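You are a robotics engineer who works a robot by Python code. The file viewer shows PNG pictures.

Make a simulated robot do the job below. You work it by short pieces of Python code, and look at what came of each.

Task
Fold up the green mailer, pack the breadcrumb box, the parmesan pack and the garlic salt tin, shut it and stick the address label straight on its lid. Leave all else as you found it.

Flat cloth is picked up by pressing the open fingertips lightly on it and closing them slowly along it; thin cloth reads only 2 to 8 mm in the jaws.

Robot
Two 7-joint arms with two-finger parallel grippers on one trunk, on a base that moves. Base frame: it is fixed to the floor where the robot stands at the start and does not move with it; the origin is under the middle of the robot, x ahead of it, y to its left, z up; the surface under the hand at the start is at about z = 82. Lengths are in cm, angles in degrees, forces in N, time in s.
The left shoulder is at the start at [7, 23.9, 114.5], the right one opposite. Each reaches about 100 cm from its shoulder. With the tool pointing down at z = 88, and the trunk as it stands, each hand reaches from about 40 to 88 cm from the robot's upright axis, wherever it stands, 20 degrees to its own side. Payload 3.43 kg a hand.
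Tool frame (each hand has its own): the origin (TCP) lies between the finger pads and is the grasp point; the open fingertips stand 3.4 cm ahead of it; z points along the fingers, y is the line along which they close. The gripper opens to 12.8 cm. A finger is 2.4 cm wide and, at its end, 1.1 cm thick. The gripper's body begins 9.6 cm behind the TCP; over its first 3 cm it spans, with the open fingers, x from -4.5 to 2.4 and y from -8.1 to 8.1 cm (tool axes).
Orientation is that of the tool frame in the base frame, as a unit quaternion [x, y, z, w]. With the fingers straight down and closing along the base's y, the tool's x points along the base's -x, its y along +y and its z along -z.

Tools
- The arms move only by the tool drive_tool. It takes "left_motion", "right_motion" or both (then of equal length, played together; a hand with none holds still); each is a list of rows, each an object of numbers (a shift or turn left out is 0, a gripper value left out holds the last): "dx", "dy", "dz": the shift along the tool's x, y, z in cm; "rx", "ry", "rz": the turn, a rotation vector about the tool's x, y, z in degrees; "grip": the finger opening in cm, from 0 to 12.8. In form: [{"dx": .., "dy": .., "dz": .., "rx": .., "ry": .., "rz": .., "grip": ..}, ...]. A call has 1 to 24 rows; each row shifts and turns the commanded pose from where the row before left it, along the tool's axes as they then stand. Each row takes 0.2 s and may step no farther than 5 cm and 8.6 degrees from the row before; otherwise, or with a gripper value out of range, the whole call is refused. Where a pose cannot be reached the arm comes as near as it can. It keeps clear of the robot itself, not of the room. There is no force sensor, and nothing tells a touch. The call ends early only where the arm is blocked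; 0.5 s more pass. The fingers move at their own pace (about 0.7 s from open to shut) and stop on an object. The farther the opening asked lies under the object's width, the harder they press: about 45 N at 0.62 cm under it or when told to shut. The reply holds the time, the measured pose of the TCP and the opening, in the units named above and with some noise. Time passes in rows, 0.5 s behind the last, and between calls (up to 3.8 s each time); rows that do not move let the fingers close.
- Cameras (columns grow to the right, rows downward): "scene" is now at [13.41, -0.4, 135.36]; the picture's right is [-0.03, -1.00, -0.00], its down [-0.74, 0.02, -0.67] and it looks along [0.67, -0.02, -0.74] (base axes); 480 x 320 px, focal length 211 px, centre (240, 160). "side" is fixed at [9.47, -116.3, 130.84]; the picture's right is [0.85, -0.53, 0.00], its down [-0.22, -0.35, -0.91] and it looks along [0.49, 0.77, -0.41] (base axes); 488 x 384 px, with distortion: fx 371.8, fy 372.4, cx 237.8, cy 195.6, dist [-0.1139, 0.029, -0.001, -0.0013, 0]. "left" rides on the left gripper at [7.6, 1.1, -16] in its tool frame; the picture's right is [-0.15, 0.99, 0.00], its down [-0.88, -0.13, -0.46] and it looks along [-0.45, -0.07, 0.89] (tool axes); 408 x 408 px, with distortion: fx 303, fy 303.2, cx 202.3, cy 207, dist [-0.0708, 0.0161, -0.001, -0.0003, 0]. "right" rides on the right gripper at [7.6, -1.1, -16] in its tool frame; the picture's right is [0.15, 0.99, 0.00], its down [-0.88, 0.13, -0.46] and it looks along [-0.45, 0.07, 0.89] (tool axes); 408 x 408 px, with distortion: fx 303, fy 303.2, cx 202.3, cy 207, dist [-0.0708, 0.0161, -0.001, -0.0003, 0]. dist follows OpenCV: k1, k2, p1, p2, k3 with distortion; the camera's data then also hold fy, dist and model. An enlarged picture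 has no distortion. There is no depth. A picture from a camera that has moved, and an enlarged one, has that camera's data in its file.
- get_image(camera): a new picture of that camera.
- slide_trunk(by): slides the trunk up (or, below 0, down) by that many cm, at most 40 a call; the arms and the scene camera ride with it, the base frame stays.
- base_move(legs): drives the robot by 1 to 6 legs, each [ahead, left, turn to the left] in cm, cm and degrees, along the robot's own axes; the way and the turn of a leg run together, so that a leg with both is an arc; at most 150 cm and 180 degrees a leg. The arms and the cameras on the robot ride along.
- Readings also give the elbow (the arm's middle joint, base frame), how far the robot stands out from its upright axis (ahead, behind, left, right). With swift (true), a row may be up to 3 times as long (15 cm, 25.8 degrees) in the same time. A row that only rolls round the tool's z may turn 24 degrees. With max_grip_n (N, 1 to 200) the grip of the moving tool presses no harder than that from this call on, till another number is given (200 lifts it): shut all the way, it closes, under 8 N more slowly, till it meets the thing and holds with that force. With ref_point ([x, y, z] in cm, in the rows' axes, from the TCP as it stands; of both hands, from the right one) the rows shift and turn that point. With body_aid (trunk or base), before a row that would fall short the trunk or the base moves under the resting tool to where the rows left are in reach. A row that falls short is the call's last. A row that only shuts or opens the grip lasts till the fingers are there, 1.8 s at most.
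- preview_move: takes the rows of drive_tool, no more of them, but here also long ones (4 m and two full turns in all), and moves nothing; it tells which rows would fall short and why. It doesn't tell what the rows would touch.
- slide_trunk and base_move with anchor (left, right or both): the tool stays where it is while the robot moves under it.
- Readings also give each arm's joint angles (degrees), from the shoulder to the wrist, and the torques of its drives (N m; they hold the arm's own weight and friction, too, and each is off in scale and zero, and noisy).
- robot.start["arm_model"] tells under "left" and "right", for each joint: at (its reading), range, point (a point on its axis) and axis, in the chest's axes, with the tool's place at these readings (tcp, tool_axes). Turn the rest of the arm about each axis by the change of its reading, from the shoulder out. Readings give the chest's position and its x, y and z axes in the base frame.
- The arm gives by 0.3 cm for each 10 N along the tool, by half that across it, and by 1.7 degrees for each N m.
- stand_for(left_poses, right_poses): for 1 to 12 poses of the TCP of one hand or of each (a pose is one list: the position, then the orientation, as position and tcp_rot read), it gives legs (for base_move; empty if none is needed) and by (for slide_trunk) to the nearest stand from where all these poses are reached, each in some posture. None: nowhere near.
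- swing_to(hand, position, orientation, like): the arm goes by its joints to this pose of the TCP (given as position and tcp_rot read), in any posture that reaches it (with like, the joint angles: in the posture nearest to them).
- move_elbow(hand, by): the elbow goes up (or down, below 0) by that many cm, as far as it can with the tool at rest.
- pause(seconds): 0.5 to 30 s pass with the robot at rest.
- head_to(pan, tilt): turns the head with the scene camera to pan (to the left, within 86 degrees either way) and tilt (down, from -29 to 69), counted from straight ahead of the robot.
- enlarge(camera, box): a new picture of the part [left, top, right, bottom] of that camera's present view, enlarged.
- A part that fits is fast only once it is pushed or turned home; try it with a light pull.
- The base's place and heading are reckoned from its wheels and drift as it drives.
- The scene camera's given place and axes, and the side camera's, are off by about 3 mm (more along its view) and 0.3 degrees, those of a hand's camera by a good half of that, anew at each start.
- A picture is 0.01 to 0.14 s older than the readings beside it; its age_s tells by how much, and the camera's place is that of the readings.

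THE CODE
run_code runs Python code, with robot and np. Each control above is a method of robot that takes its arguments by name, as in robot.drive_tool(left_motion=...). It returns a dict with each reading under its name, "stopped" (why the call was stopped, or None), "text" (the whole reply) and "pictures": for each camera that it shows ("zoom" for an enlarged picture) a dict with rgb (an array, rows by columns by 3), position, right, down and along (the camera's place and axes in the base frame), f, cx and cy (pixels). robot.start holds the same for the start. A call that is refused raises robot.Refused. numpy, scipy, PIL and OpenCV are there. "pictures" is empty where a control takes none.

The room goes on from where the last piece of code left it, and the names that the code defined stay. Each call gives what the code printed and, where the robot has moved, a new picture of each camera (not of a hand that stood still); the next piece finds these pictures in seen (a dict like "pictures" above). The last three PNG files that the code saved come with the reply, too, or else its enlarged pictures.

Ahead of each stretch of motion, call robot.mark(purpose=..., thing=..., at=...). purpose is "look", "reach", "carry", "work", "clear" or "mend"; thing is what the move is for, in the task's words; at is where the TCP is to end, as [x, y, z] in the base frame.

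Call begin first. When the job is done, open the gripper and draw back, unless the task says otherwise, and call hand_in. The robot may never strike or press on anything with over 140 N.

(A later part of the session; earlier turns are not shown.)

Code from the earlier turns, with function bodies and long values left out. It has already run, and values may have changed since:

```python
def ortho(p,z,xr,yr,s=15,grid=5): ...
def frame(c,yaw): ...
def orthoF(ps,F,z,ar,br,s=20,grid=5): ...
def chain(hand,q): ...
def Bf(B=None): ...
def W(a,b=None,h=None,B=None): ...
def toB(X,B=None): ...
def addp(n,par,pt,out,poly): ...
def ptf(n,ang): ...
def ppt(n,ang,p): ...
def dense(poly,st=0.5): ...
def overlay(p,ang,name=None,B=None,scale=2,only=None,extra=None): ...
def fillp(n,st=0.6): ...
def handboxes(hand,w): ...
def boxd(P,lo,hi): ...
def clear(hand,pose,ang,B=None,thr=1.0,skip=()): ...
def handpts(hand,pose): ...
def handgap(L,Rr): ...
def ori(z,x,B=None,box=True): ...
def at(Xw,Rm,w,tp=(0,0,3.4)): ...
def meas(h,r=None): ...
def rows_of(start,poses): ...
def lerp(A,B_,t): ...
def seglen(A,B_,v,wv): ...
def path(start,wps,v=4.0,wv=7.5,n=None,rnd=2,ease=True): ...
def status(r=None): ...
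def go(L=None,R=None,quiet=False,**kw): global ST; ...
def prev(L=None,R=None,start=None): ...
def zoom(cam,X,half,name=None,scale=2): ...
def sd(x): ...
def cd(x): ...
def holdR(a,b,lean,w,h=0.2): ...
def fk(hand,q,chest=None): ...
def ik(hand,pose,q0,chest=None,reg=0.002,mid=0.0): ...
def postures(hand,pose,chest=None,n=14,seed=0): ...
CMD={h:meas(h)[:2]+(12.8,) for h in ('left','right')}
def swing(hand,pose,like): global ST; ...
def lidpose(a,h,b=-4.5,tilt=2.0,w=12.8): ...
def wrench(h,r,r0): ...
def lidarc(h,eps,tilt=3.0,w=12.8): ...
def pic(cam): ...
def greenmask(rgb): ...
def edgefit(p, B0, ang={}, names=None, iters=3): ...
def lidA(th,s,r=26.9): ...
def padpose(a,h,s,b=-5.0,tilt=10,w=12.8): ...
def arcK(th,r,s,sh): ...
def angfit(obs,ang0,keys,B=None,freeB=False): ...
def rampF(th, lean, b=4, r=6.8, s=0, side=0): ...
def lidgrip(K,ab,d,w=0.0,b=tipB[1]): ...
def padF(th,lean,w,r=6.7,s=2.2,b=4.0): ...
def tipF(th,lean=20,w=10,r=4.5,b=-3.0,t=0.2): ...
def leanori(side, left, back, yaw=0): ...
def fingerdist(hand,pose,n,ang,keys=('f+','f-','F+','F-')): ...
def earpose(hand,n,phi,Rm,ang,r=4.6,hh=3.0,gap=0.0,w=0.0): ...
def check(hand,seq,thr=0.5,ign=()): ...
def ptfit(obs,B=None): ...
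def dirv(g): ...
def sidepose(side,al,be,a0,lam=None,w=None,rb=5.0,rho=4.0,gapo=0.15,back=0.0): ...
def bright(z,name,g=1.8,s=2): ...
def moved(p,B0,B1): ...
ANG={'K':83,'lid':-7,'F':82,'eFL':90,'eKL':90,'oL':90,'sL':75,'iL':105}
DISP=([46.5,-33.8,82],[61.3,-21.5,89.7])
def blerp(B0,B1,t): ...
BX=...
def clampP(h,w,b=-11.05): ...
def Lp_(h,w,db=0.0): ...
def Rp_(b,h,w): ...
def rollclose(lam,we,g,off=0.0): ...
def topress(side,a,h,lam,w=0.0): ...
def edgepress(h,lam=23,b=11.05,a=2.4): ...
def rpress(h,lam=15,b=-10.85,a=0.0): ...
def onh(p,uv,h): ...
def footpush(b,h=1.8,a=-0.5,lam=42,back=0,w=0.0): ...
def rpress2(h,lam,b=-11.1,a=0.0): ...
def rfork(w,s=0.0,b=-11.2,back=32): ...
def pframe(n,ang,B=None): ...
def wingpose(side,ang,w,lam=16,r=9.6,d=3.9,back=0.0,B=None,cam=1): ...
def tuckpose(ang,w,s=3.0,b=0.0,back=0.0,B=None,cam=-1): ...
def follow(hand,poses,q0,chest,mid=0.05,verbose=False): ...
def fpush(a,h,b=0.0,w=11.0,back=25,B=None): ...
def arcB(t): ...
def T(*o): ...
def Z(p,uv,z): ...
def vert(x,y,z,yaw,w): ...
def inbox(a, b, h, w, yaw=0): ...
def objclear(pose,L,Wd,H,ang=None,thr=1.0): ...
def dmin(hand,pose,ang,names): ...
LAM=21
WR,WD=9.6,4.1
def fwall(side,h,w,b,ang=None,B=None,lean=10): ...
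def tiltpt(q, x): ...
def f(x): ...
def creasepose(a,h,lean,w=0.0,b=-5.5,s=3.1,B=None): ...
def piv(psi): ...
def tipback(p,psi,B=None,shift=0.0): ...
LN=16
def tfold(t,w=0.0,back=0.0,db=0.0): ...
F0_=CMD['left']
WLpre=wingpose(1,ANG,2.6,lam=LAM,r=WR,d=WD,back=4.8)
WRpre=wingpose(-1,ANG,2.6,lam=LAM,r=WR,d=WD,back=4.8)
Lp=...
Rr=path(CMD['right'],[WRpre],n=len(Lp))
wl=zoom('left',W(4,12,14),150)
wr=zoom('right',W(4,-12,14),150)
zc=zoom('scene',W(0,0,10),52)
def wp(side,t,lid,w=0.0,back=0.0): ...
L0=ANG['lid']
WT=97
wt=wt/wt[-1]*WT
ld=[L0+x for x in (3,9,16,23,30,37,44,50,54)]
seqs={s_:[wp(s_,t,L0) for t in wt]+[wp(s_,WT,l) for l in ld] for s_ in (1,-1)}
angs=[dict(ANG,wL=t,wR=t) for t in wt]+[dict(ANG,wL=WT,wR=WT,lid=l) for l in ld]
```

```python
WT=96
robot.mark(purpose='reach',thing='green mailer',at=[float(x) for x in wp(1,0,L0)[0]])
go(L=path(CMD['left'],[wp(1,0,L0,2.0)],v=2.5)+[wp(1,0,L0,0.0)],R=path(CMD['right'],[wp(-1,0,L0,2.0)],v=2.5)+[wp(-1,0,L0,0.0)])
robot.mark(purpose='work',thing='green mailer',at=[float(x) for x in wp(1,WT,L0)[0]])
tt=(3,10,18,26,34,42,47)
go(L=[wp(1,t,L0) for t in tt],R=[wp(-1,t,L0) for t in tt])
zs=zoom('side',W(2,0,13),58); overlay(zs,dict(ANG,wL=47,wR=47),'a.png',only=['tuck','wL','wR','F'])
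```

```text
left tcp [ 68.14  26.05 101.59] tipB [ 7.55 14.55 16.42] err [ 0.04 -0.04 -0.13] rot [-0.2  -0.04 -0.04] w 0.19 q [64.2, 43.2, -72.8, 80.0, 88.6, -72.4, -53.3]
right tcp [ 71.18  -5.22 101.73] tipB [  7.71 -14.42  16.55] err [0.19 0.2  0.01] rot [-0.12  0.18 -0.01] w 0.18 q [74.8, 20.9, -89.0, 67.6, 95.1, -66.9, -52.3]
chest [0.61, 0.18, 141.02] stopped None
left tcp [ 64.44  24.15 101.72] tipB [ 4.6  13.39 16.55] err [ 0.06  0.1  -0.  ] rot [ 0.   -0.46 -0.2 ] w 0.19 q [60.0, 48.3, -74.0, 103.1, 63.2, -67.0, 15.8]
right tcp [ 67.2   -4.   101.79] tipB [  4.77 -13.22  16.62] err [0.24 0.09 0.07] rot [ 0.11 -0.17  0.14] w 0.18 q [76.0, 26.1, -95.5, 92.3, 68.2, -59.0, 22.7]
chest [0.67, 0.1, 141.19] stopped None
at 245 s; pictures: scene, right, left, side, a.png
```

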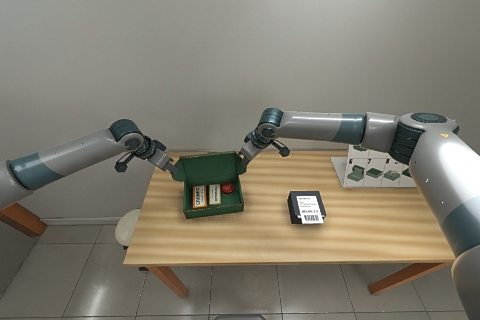

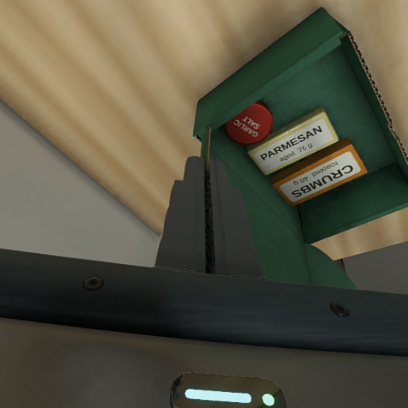

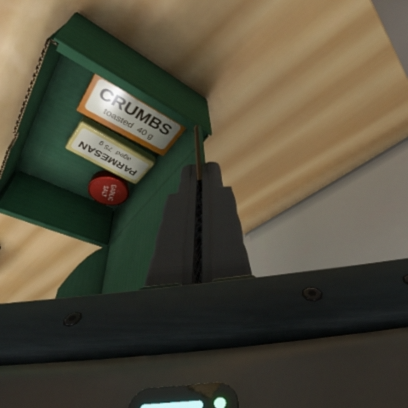

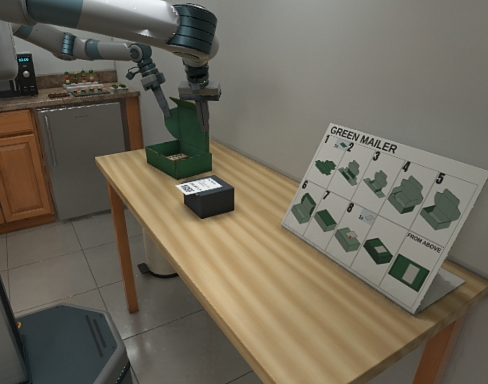

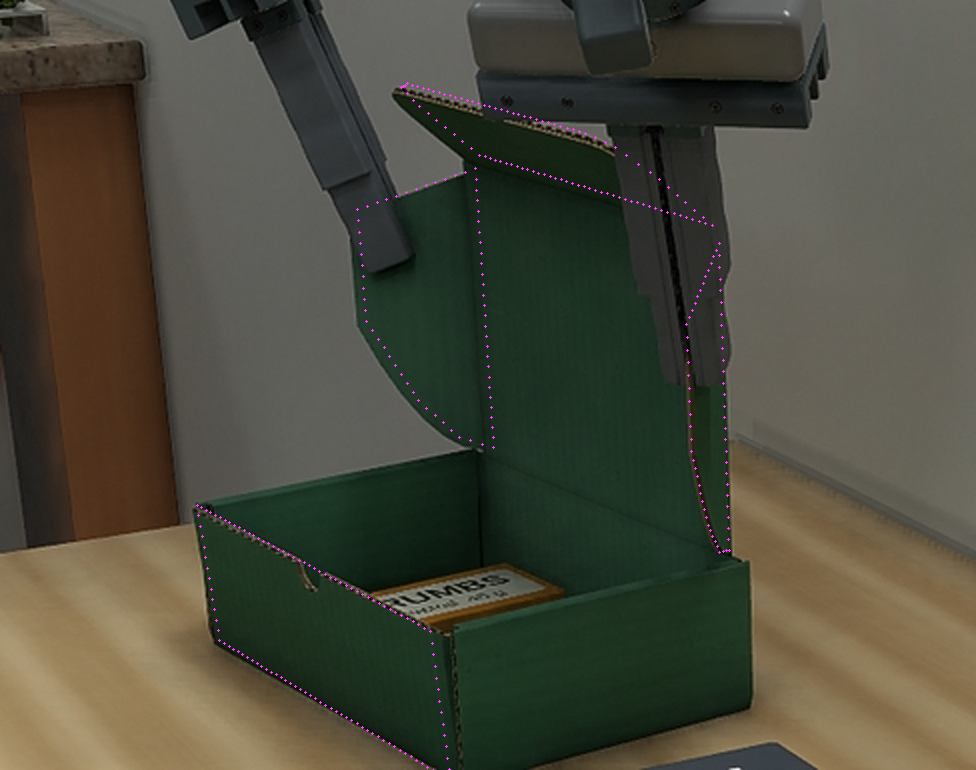

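```python
st=[(51,L0),(58,L0),(66,L0),(74,L0),(82,L0),(89,L0+1),(94,L0+4),(96,L0+10),(96,L0+15)]
robot.mark(purpose='work',thing='green mailer',at=[float(x) for x in wp(1,WT,54)[0]])
go(L=[wp(1,t,l) for t,l in st],R=[wp(-1,t,l) for t,l in st])
A=dict(ANG,wL=96,wR=96,lid=L0+15)
wl=zoom('left',W(4,10.5,8),80); bright(wl,'a.png',1.7)
wr=zoom('right',W(4,-10.5,8),80); bright(wr,'b.png',1.7)
zs=zoom('side',W(2,0,13),58); overlay(zs,A,'c.png',only=['tuck','wL','wR','F'])
```

```text
left tcp [ 60.33  19.44 100.08] tipB [ 1.16 10.05 15.33] err [ 0.08 -0.03  0.16] rot [0.22 0.03 0.12] w 0.19 q [49.8, 39.5, -75.1, 118.8, 21.7, -89.0, 84.9]
right tcp [ 62.16  -0.33 100.06] tipB [  1.16 -10.05  15.3 ] err [0.09 0.01 0.14] rot [0.08 0.29 0.37] w 0.18 q [68.7, 18.0, -98.1, 106.3, 29.9, -83.3, 96.8]
chest [0.54, 0.09, 140.88] stopped None
at 247 s; pictures: scene, right, left, side, a.png, b.png, c.png
```

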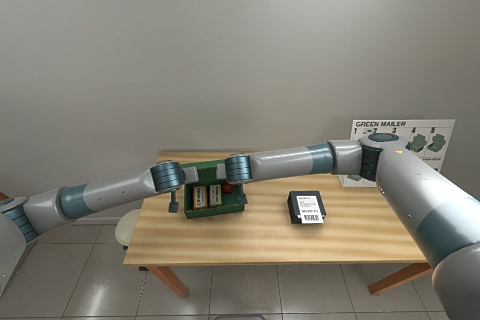

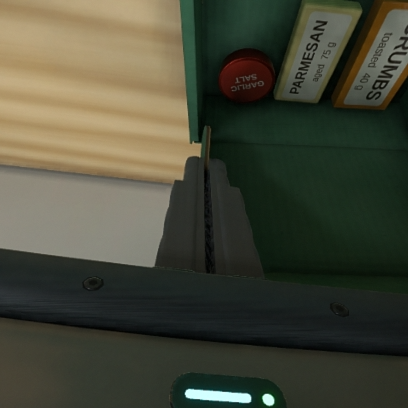

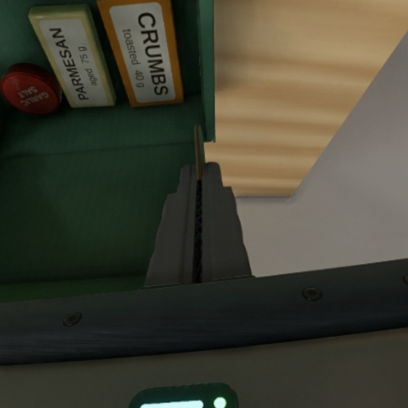

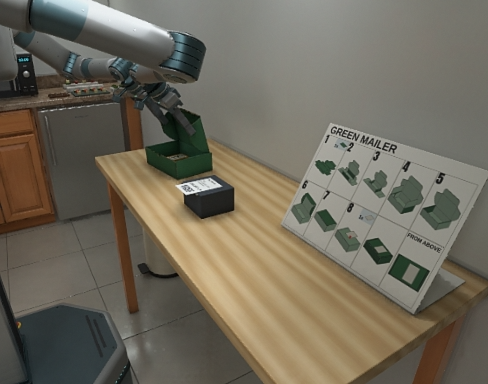

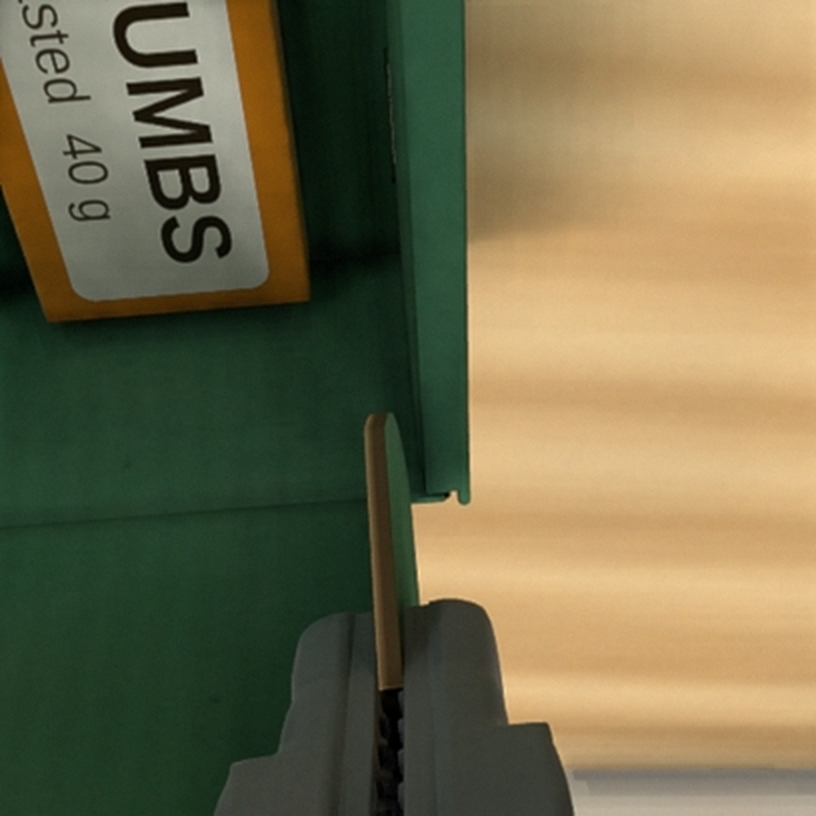

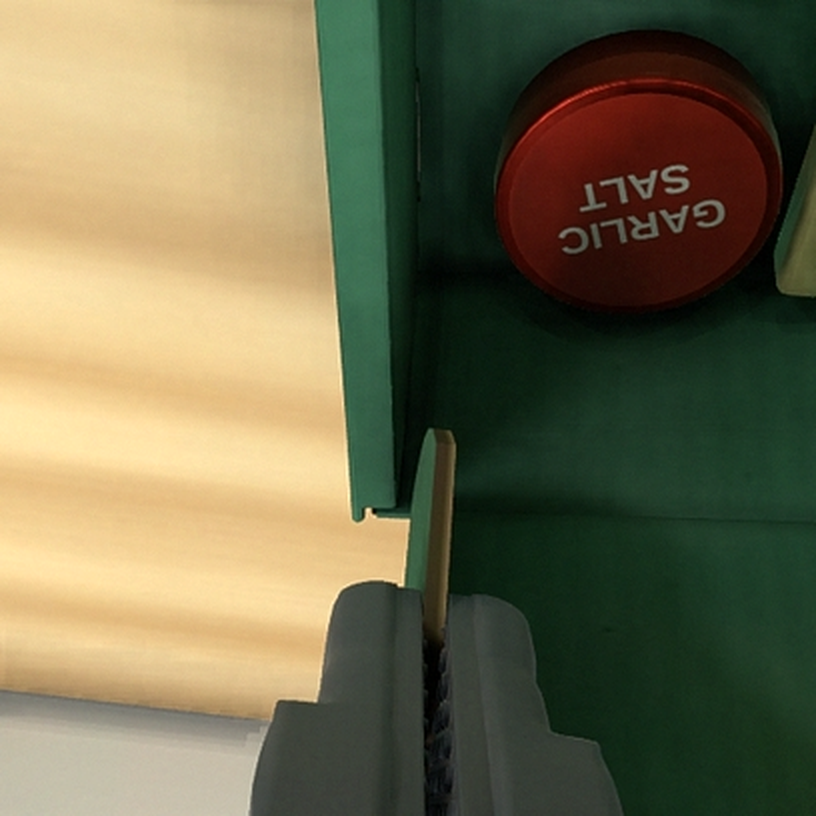

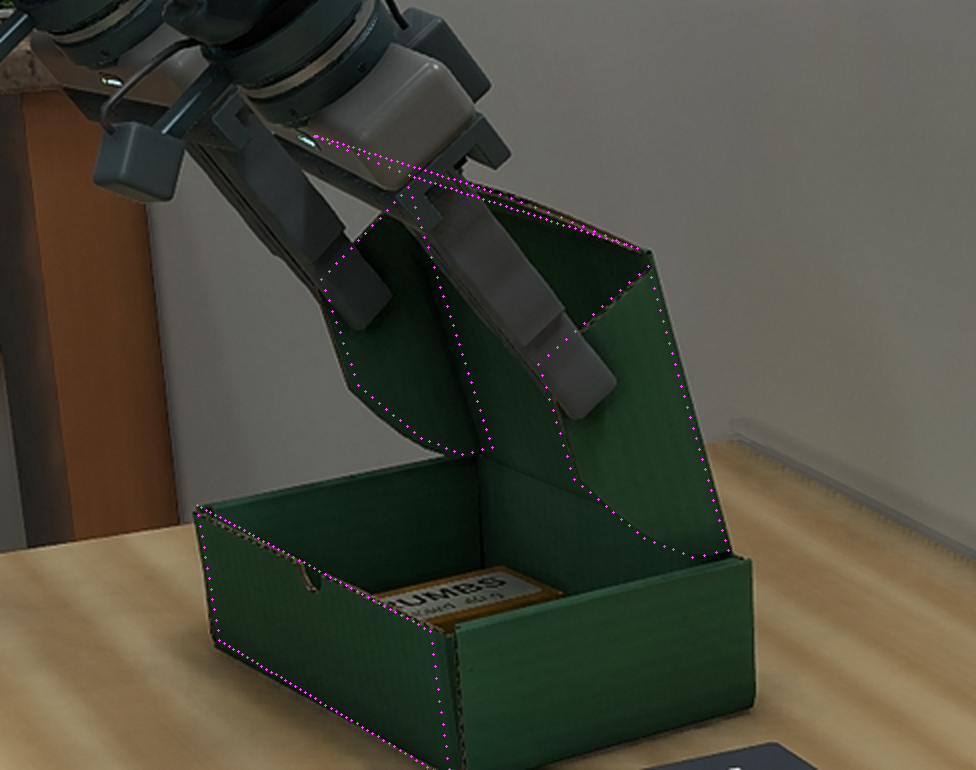

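```python
ld=[18,24,30,36,42,47,51,53.5]
robot.mark(purpose='work',thing='green mailer',at=[float(x) for x in wp(1,WT,53.5)[0]])
go(L=[wp(1,96,l) for l in ld],R=[wp(-1,96,l) for l in ld])
A=dict(ANG,wL=96,wR=96,lid=53.5)
wl=zoom('left',W(-2,9,8),130); bright(wl,'a.png',1.7)
wr=zoom('right',W(-2,-9,8),130); bright(wr,'b.png',1.7)
zs=zoom('side',W(-3,0,10),58); overlay(zs,A,'c.png',only=['tuck','wR','F','lid'])
```

```text
left tcp [55.46 19.04 92.59] tipB [-2.45 10.13  9.68] err [0.15 0.03 0.18] rot [ 0.26 -0.46  0.67] w 0.19 q [31.2, 36.8, -89.5, 109.9, -42.8, -85.1, 108.1]
right tcp [57.1  -0.74 92.27] tipB [-2.62 -9.98  9.34] err [-0.02  0.05 -0.14] rot [ 0.28 -0.12  0.61] w 0.18 q [52.2, 14.9, -116.5, 100.1, -27.8, -93.3, 119.7]
chest [0.37, 0.19, 140.92] stopped None
at 249 s; pictures: scene, right, left, side, a.png, b.png, c.png
```

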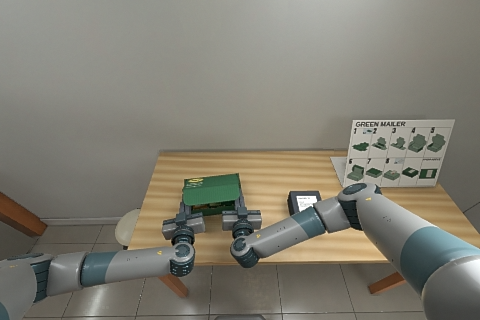

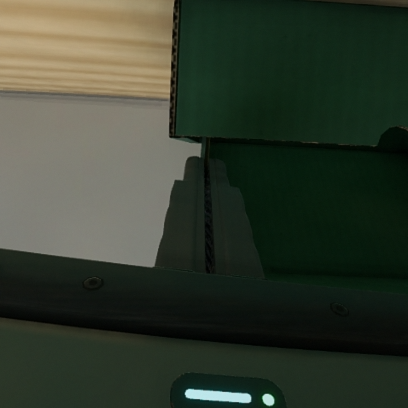

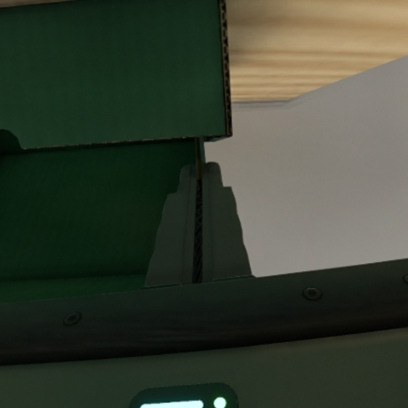

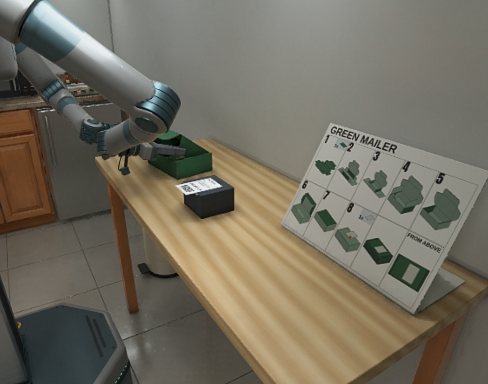

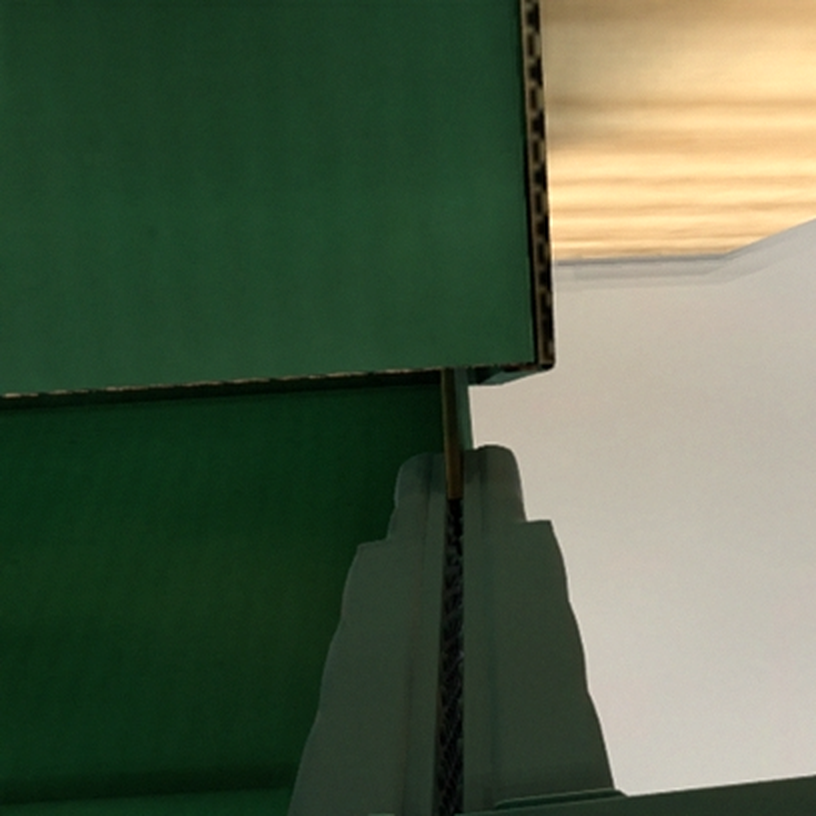

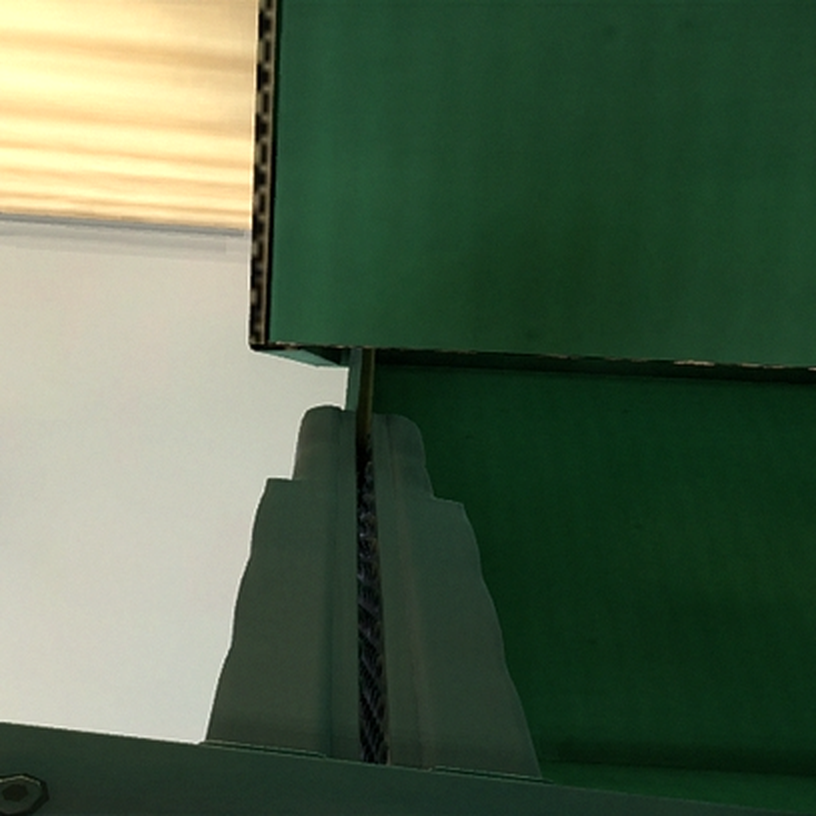

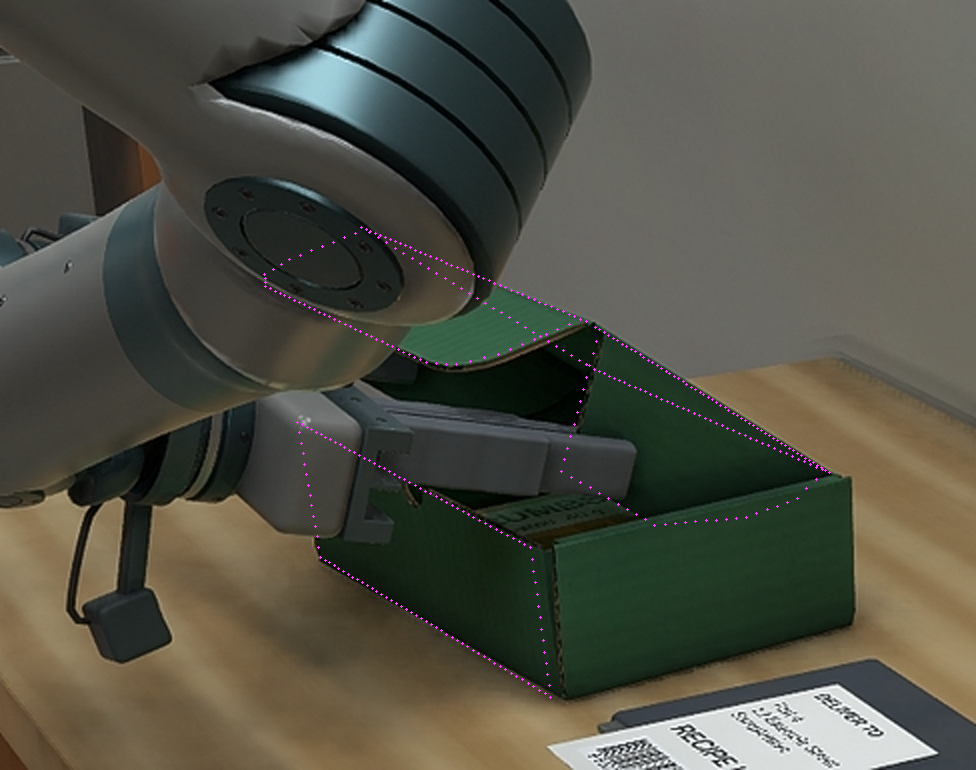

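```python
def outw(p,side,d,w): return (p[0]+Bf()[1][:,1]*side*d,p[1],w)
Lp=[outw(CMD['left'],1,0.25,1.0),outw(CMD['left'],1,0.55,2.2)]; Rr=[outw(CMD['right'],-1,0.25,1.0),outw(CMD['right'],-1,0.55,2.2)]
robot.mark(purpose='clear',thing='green mailer',at=[float(x) for x in Lp[-1][0]])
go(L=Lp,R=Rr)
wl=zoom('left',W(-7.5,6,5),150); overlay(wl,A,'a.png',only=['F','wL'])
wr=zoom('right',W(-7.5,-6,5),150); overlay(wr,A,'b.png',only=['F','wR'])
zs=zoom('side',W(-3,0,10),58); overlay(zs,A,'c.png',only=['tuck','wR','F','lid'])
```

```text
left tcp [55.38 19.61 92.36] tipB [-2.48 10.66  9.41] err [ 0.13  0.05 -0.05] rot [-0.27  0.12  0.13] w 2.18 q [30.9, 37.9, -89.3, 110.4, -42.5, -83.9, 108.8]
right tcp [57.35 -1.36 92.38] tipB [ -2.43 -10.66   9.44] err [ 0.18 -0.02 -0.03] rot [ 0.18 -0.02 -0.03] w 2.15 q [52.2, 15.6, -116.2, 100.5, -27.9, -93.3, 119.7]
chest [0.38, 0.22, 140.92] stopped None
at 250 s; pictures: scene, right, left, side, a.png, b.png, c.png
```

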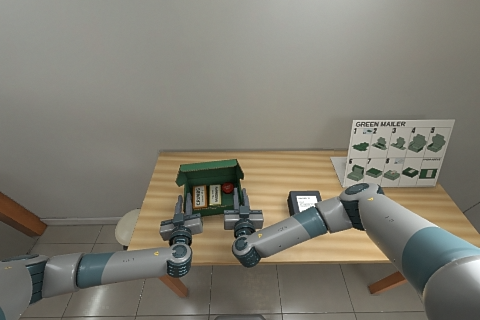

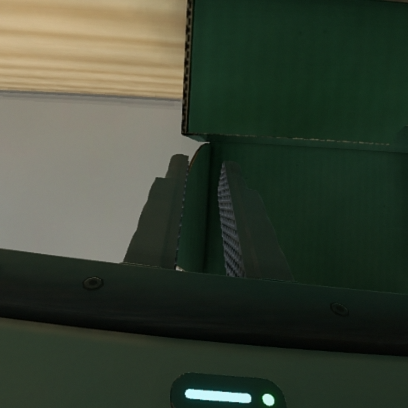

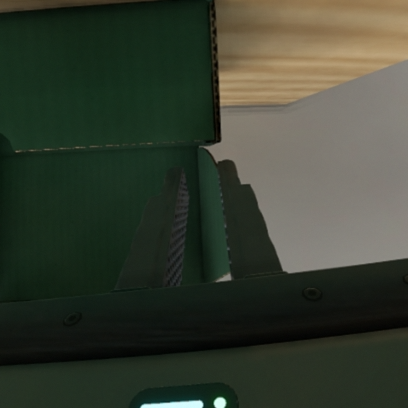

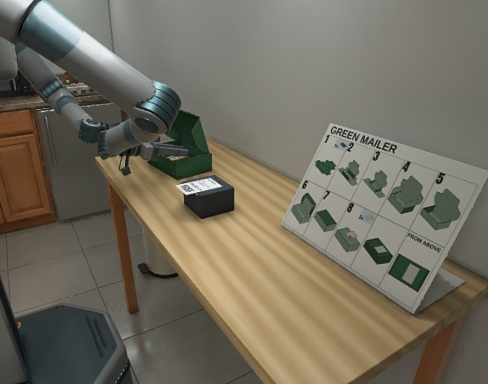

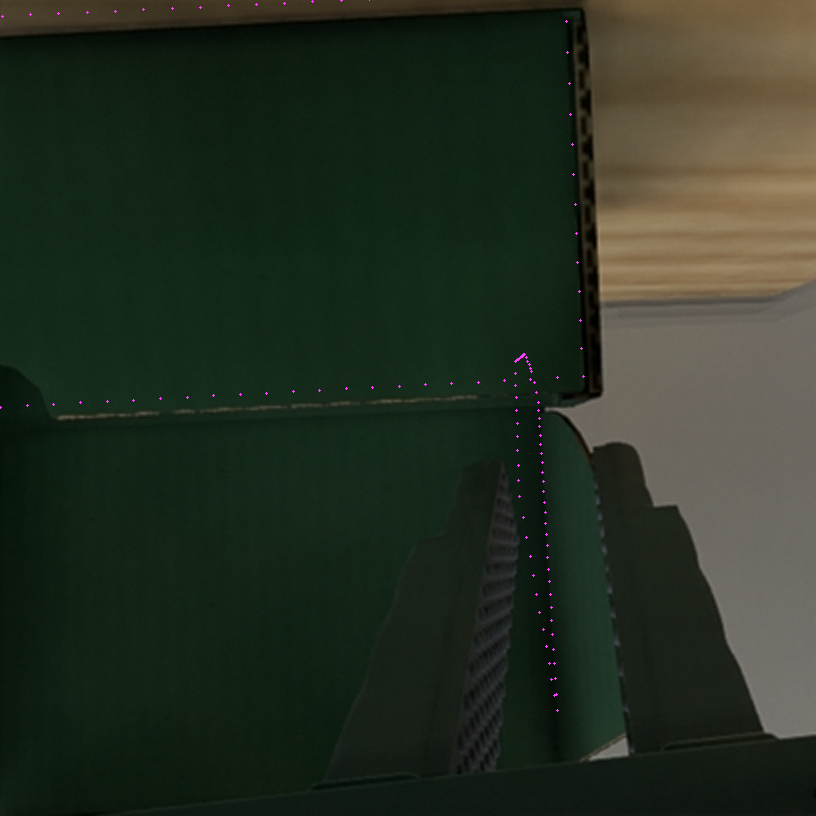

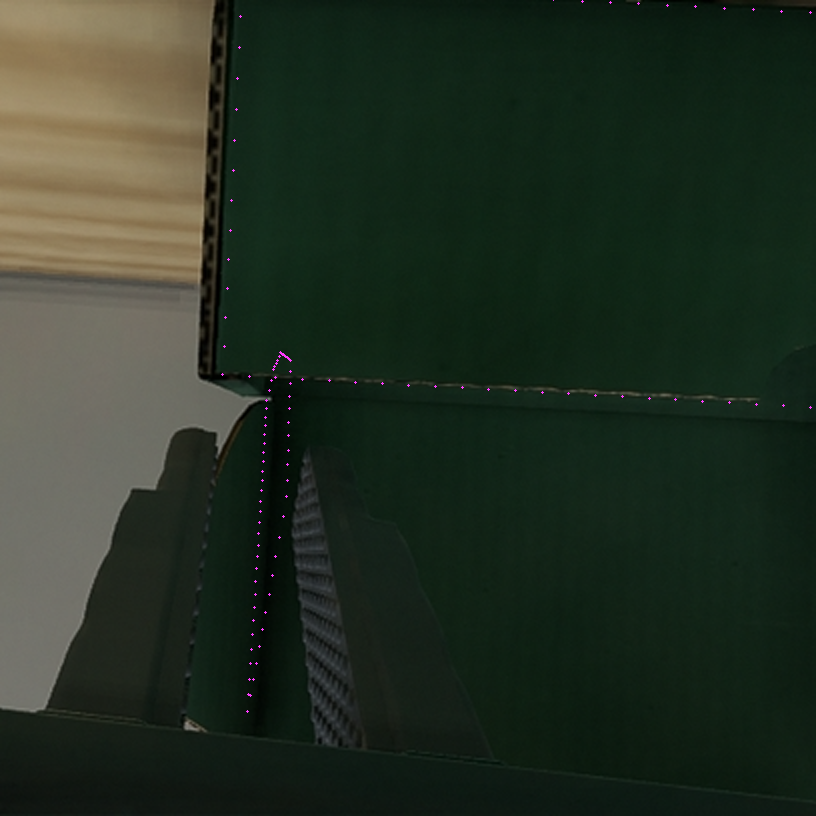

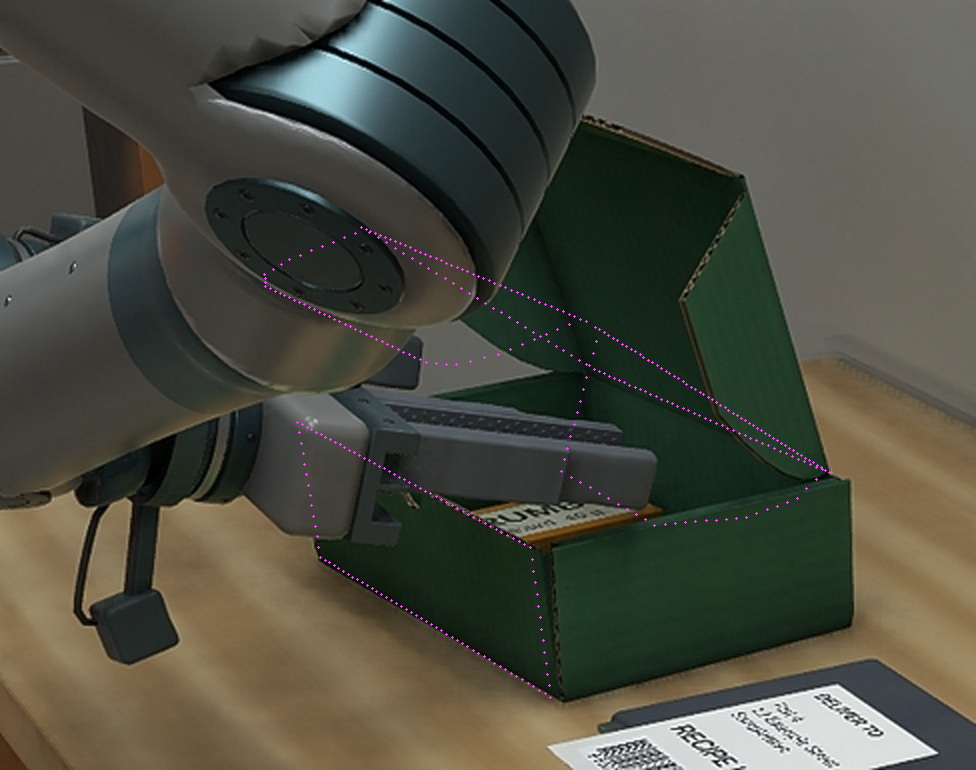

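```python
zc=zoom('scene',W(0,0,11),48,'b.png'); zs=zoom('side',W(1,0,13),52,'a.png')
```

```text
at 250 s; pictures: b.png, a.png
```

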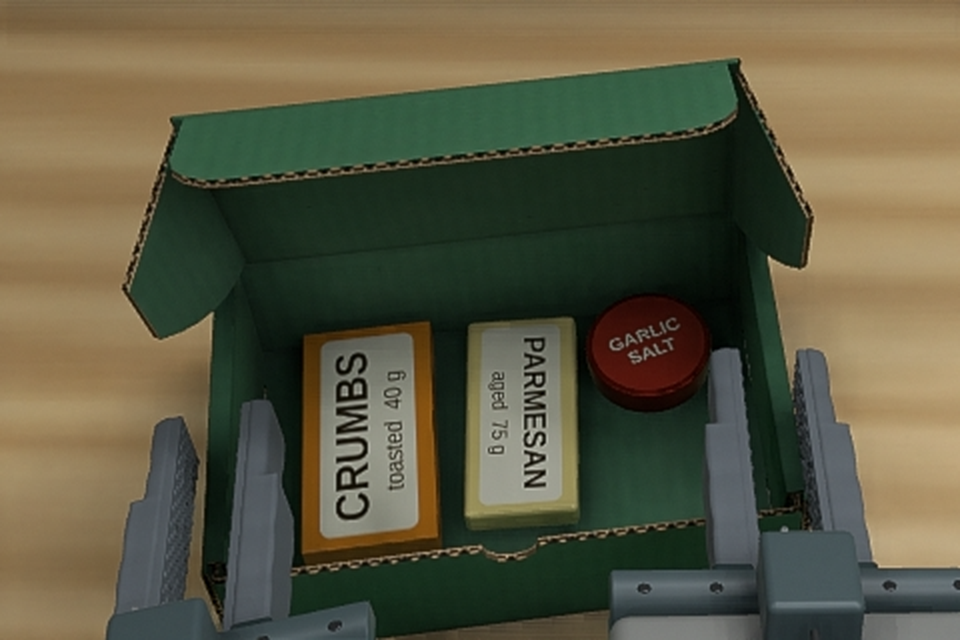

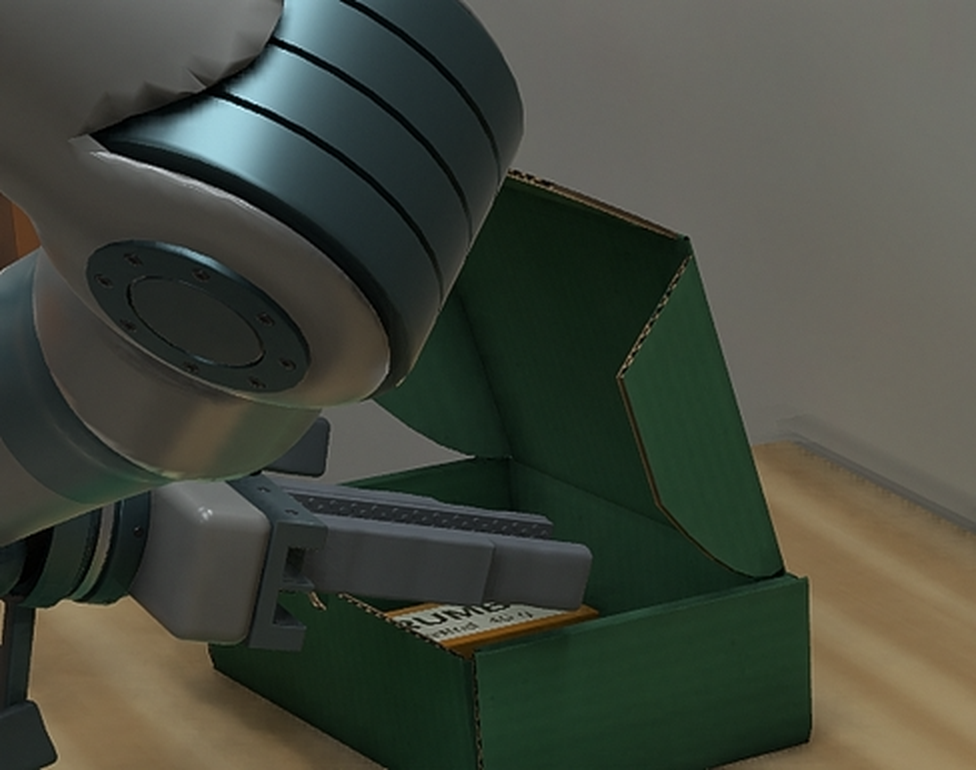

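```python
h2=lambda uv:(uv[0]/2,uv[1]/2)
BX.update(ptfit([(wl,(-7.6,11.72,7.0),h2((601,396))),(wl,(-7.6,11.7,0.1),h2((587,9))),(wr,(-7.6,-11.72,7.0),h2((199,376))),(zs,(7.55,-11.7,0.05),h2((810,740))),(zs,(-7.55,11.7,0.05),h2((213,668))),(zc,(7.6,11.7,7.0),h2((222,272))),(zc,(-7.6,11.72,7.0),h2((202,565)))]))
A=angfit([(zc,'wL',(26.1,16.4),h2((126,288))),(zc,'wL',(20.7,16.4),h2((158,338))),(zc,'wR',(26.1,-16.4),h2((811,217))),(zc,'wR',(20.7,-16.4),h2((805,267))),(zc,'lid',(28.85,10.5),h2((173,119))),(zc,'lid',(28.85,-10.5),h2((738,61))),(zs,'lid',(28.85,-10.5),h2((688,238))),(zs,'wR',(26.1,-16.4),h2((620,377))),(zs,'wR',(20.7,-16.4),h2((659,507))),(zc,'tuck',(35.05,7.8),h2((214,186))),(zc,'tuck',(35.05,-7.8),h2((685,135)))],dict(ANG,lid=20,wL=65,wR=65),['lid','wL','wR','tuck'])
ANG.update(A)
overlay(zc,ANG,'b.png',only=['tuck','wL','wR','F']); overlay(zs,ANG,'a.png',only=['tuck','wL','wR','F'])
def wq(side,w,back=0.0,t=None,lid=None):
    a=dict(ANG); 
    if t is not None: a['wL']=a['wR']=t
    if lid is not None: a['lid']=lid
    return wingpose(side,a,w,lam=LAM,r=WR,d=WD,back=back)
PL={}
for s_,hand in ((1,'left'),(-1,'right')):
    c=CMD[hand]; mid_=lerp(c,wq(s_,2.6,6.0),0.45); mid_=(mid_[0]+Bf()[1]@np.array([-1.5,s_*0.8,0.5]),mid_[1],2.4)
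    PL[hand]=path(c,[mid_,wq(s_,2.6,6.2),wq(s_,2.6,4.6)],v=3.5,n=8)
for l,r_ in zip(PL['left'],PL['right']): print(toB(l[0]+l[1][:,2]*3.4).round(1),clear('left',l,ANG,thr=1.0),clear('right',r_,ANG,thr=1.0),round(handgap(l,r_)[0],1))
r=prev(L=PL['left'],R=PL['right'])
```

```text
[62.34  9.59  4.93] res [-0.01 -0.45 -0.09 -0.49  0.05  0.16  0.13  0.02  0.18 -0.23  0.05 -0.68
 -0.15  0.39]
{'K': 89.5, 'lid': 16.8, 'F': 86.5, 'eFL': 90, 'eKL': 90, 'oL': 90, 'sL': 93, 'iL': 87, 'eFR': 92, 'eKR': 92, 'oR': 90, 'sR': 93, 'iR': 87, 'tuck': 47.6, 'wL': 66.5, 'wR': 68.5} res [ 0.03 -0.14  0.09 -0.24  0.17  0.39  0.13  0.39  0.18 -0.17  0.29  0.32
  0.   -0.23 -0.01 -0.2   0.11 -0.25  0.64 -0.32 -0.08  0.22]
[-3.1 11.  10.3] [] [] 7.4
[-3.4 11.5 12. ] [] [] 10.0
[-3.6 12.  13.7] [] [] 11.4
[-3.6 12.4 15.2] [] [] 12.4
[-3.3 12.6 16.8] [] [] 13.0
[-2.8 12.8 18.2] [] [] 13.3
[-2.3 12.9 19.5] [] [] 13.5
[-1.4 12.8 18.8] [] [] 13.2
every row is in reach
at 250 s; pictures: scene, side, b.png, a.png
```

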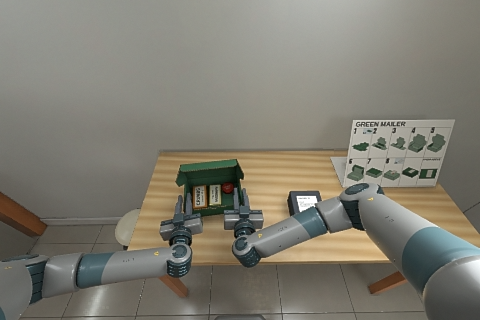

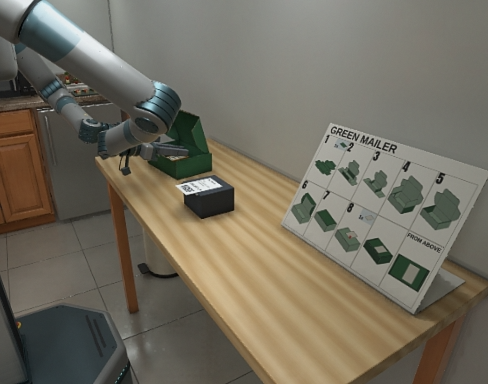

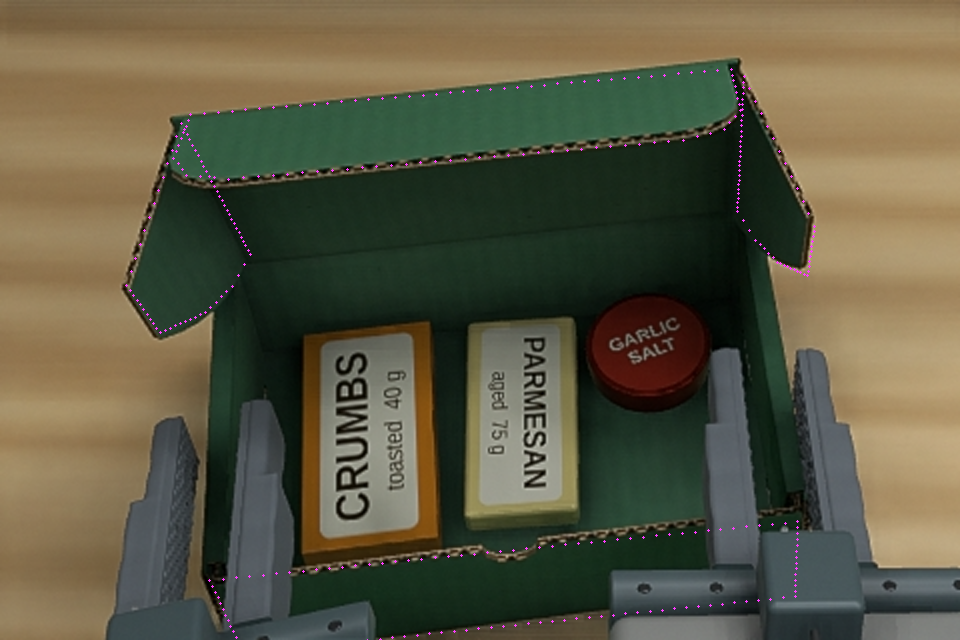

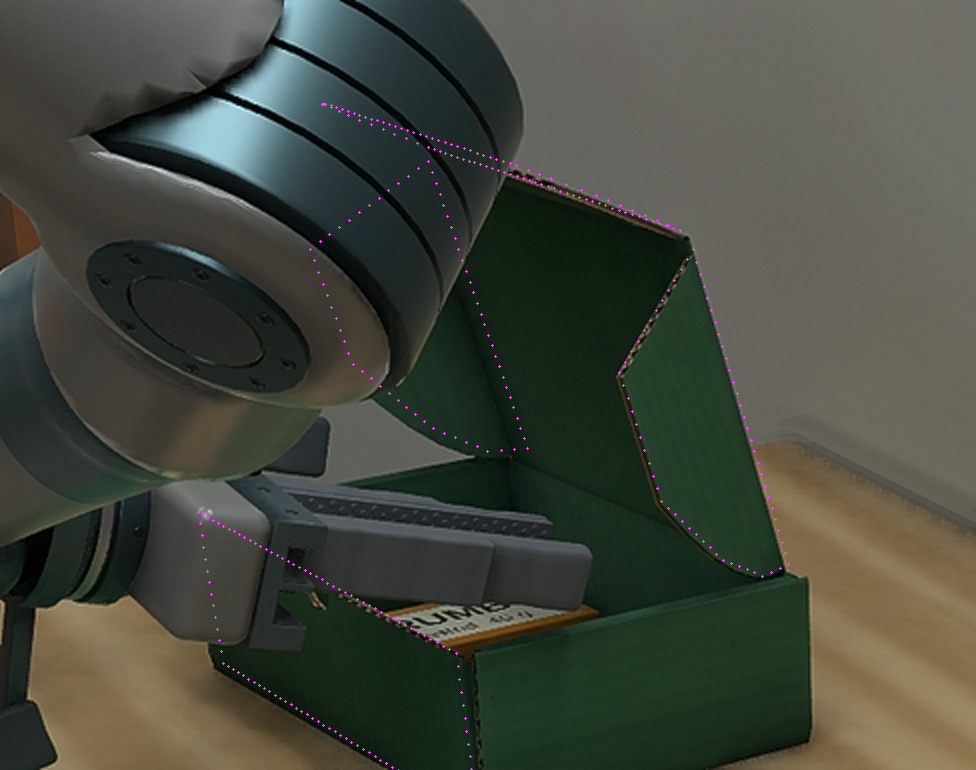

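```python
for s_,hand in ((1,'left'),(-1,'right')):
    c=CMD[hand]; mid_=lerp(c,wq(s_,2.6,5.0),0.5); mid_=(mid_[0]+Bf()[1]@np.array([-0.8,s_*0.5,0.3]),mid_[1],2.4)
    PL[hand]=path(c,[mid_,wq(s_,2.6,4.6)],v=3.5,n=8)
print([(clear('left',l,ANG,thr=0.8),clear('right',r_,ANG,thr=0.8)) for l,r_ in zip(PL['left'],PL['right'])])
robot.mark(purpose='mend',thing='green mailer',at=[float(x) for x in wq(1,0)[0]])
go(L=PL['left'],R=PL['right'])
wl=zoom('left',W(1,11,12),150); overlay(wl,ANG,'a.png',only=['lid','tuck','wL','sL','oL'])
wr=zoom('right',W(1,-11,12),150); overlay(wr,ANG,'b.png',only=['lid','tuck','wR','sR','oR'])
```

```text
[([], []), ([], []), ([], []), ([], []), ([('wL', 'f+', 0.46)], [('wR', 'f-', 0.47)]), ([], []), ([], []), ([], [])]
left tcp [ 57.98  22.58 103.57] tipB [-1.25 12.83 18.85] err [0.18 0.05 0.03] rot [-0.12 -0.32  0.14] w 2.57 q [62.5, 53.0, -89.0, 126.9, 28.3, -70.5, 63.8]
right tcp [ 60.23  -3.91 103.56] tipB [ -1.28 -12.82  18.83] err [ 0.26 -0.19  0.05] rot [-0.03 -0.05  0.08] w 2.56 q [83.7, 25.5, -113.5, 117.2, 32.2, -67.0, 83.6]
chest [0.63, 0.19, 140.88] stopped None
at 253 s; pictures: scene, right, left, side, a.png, b.png
```

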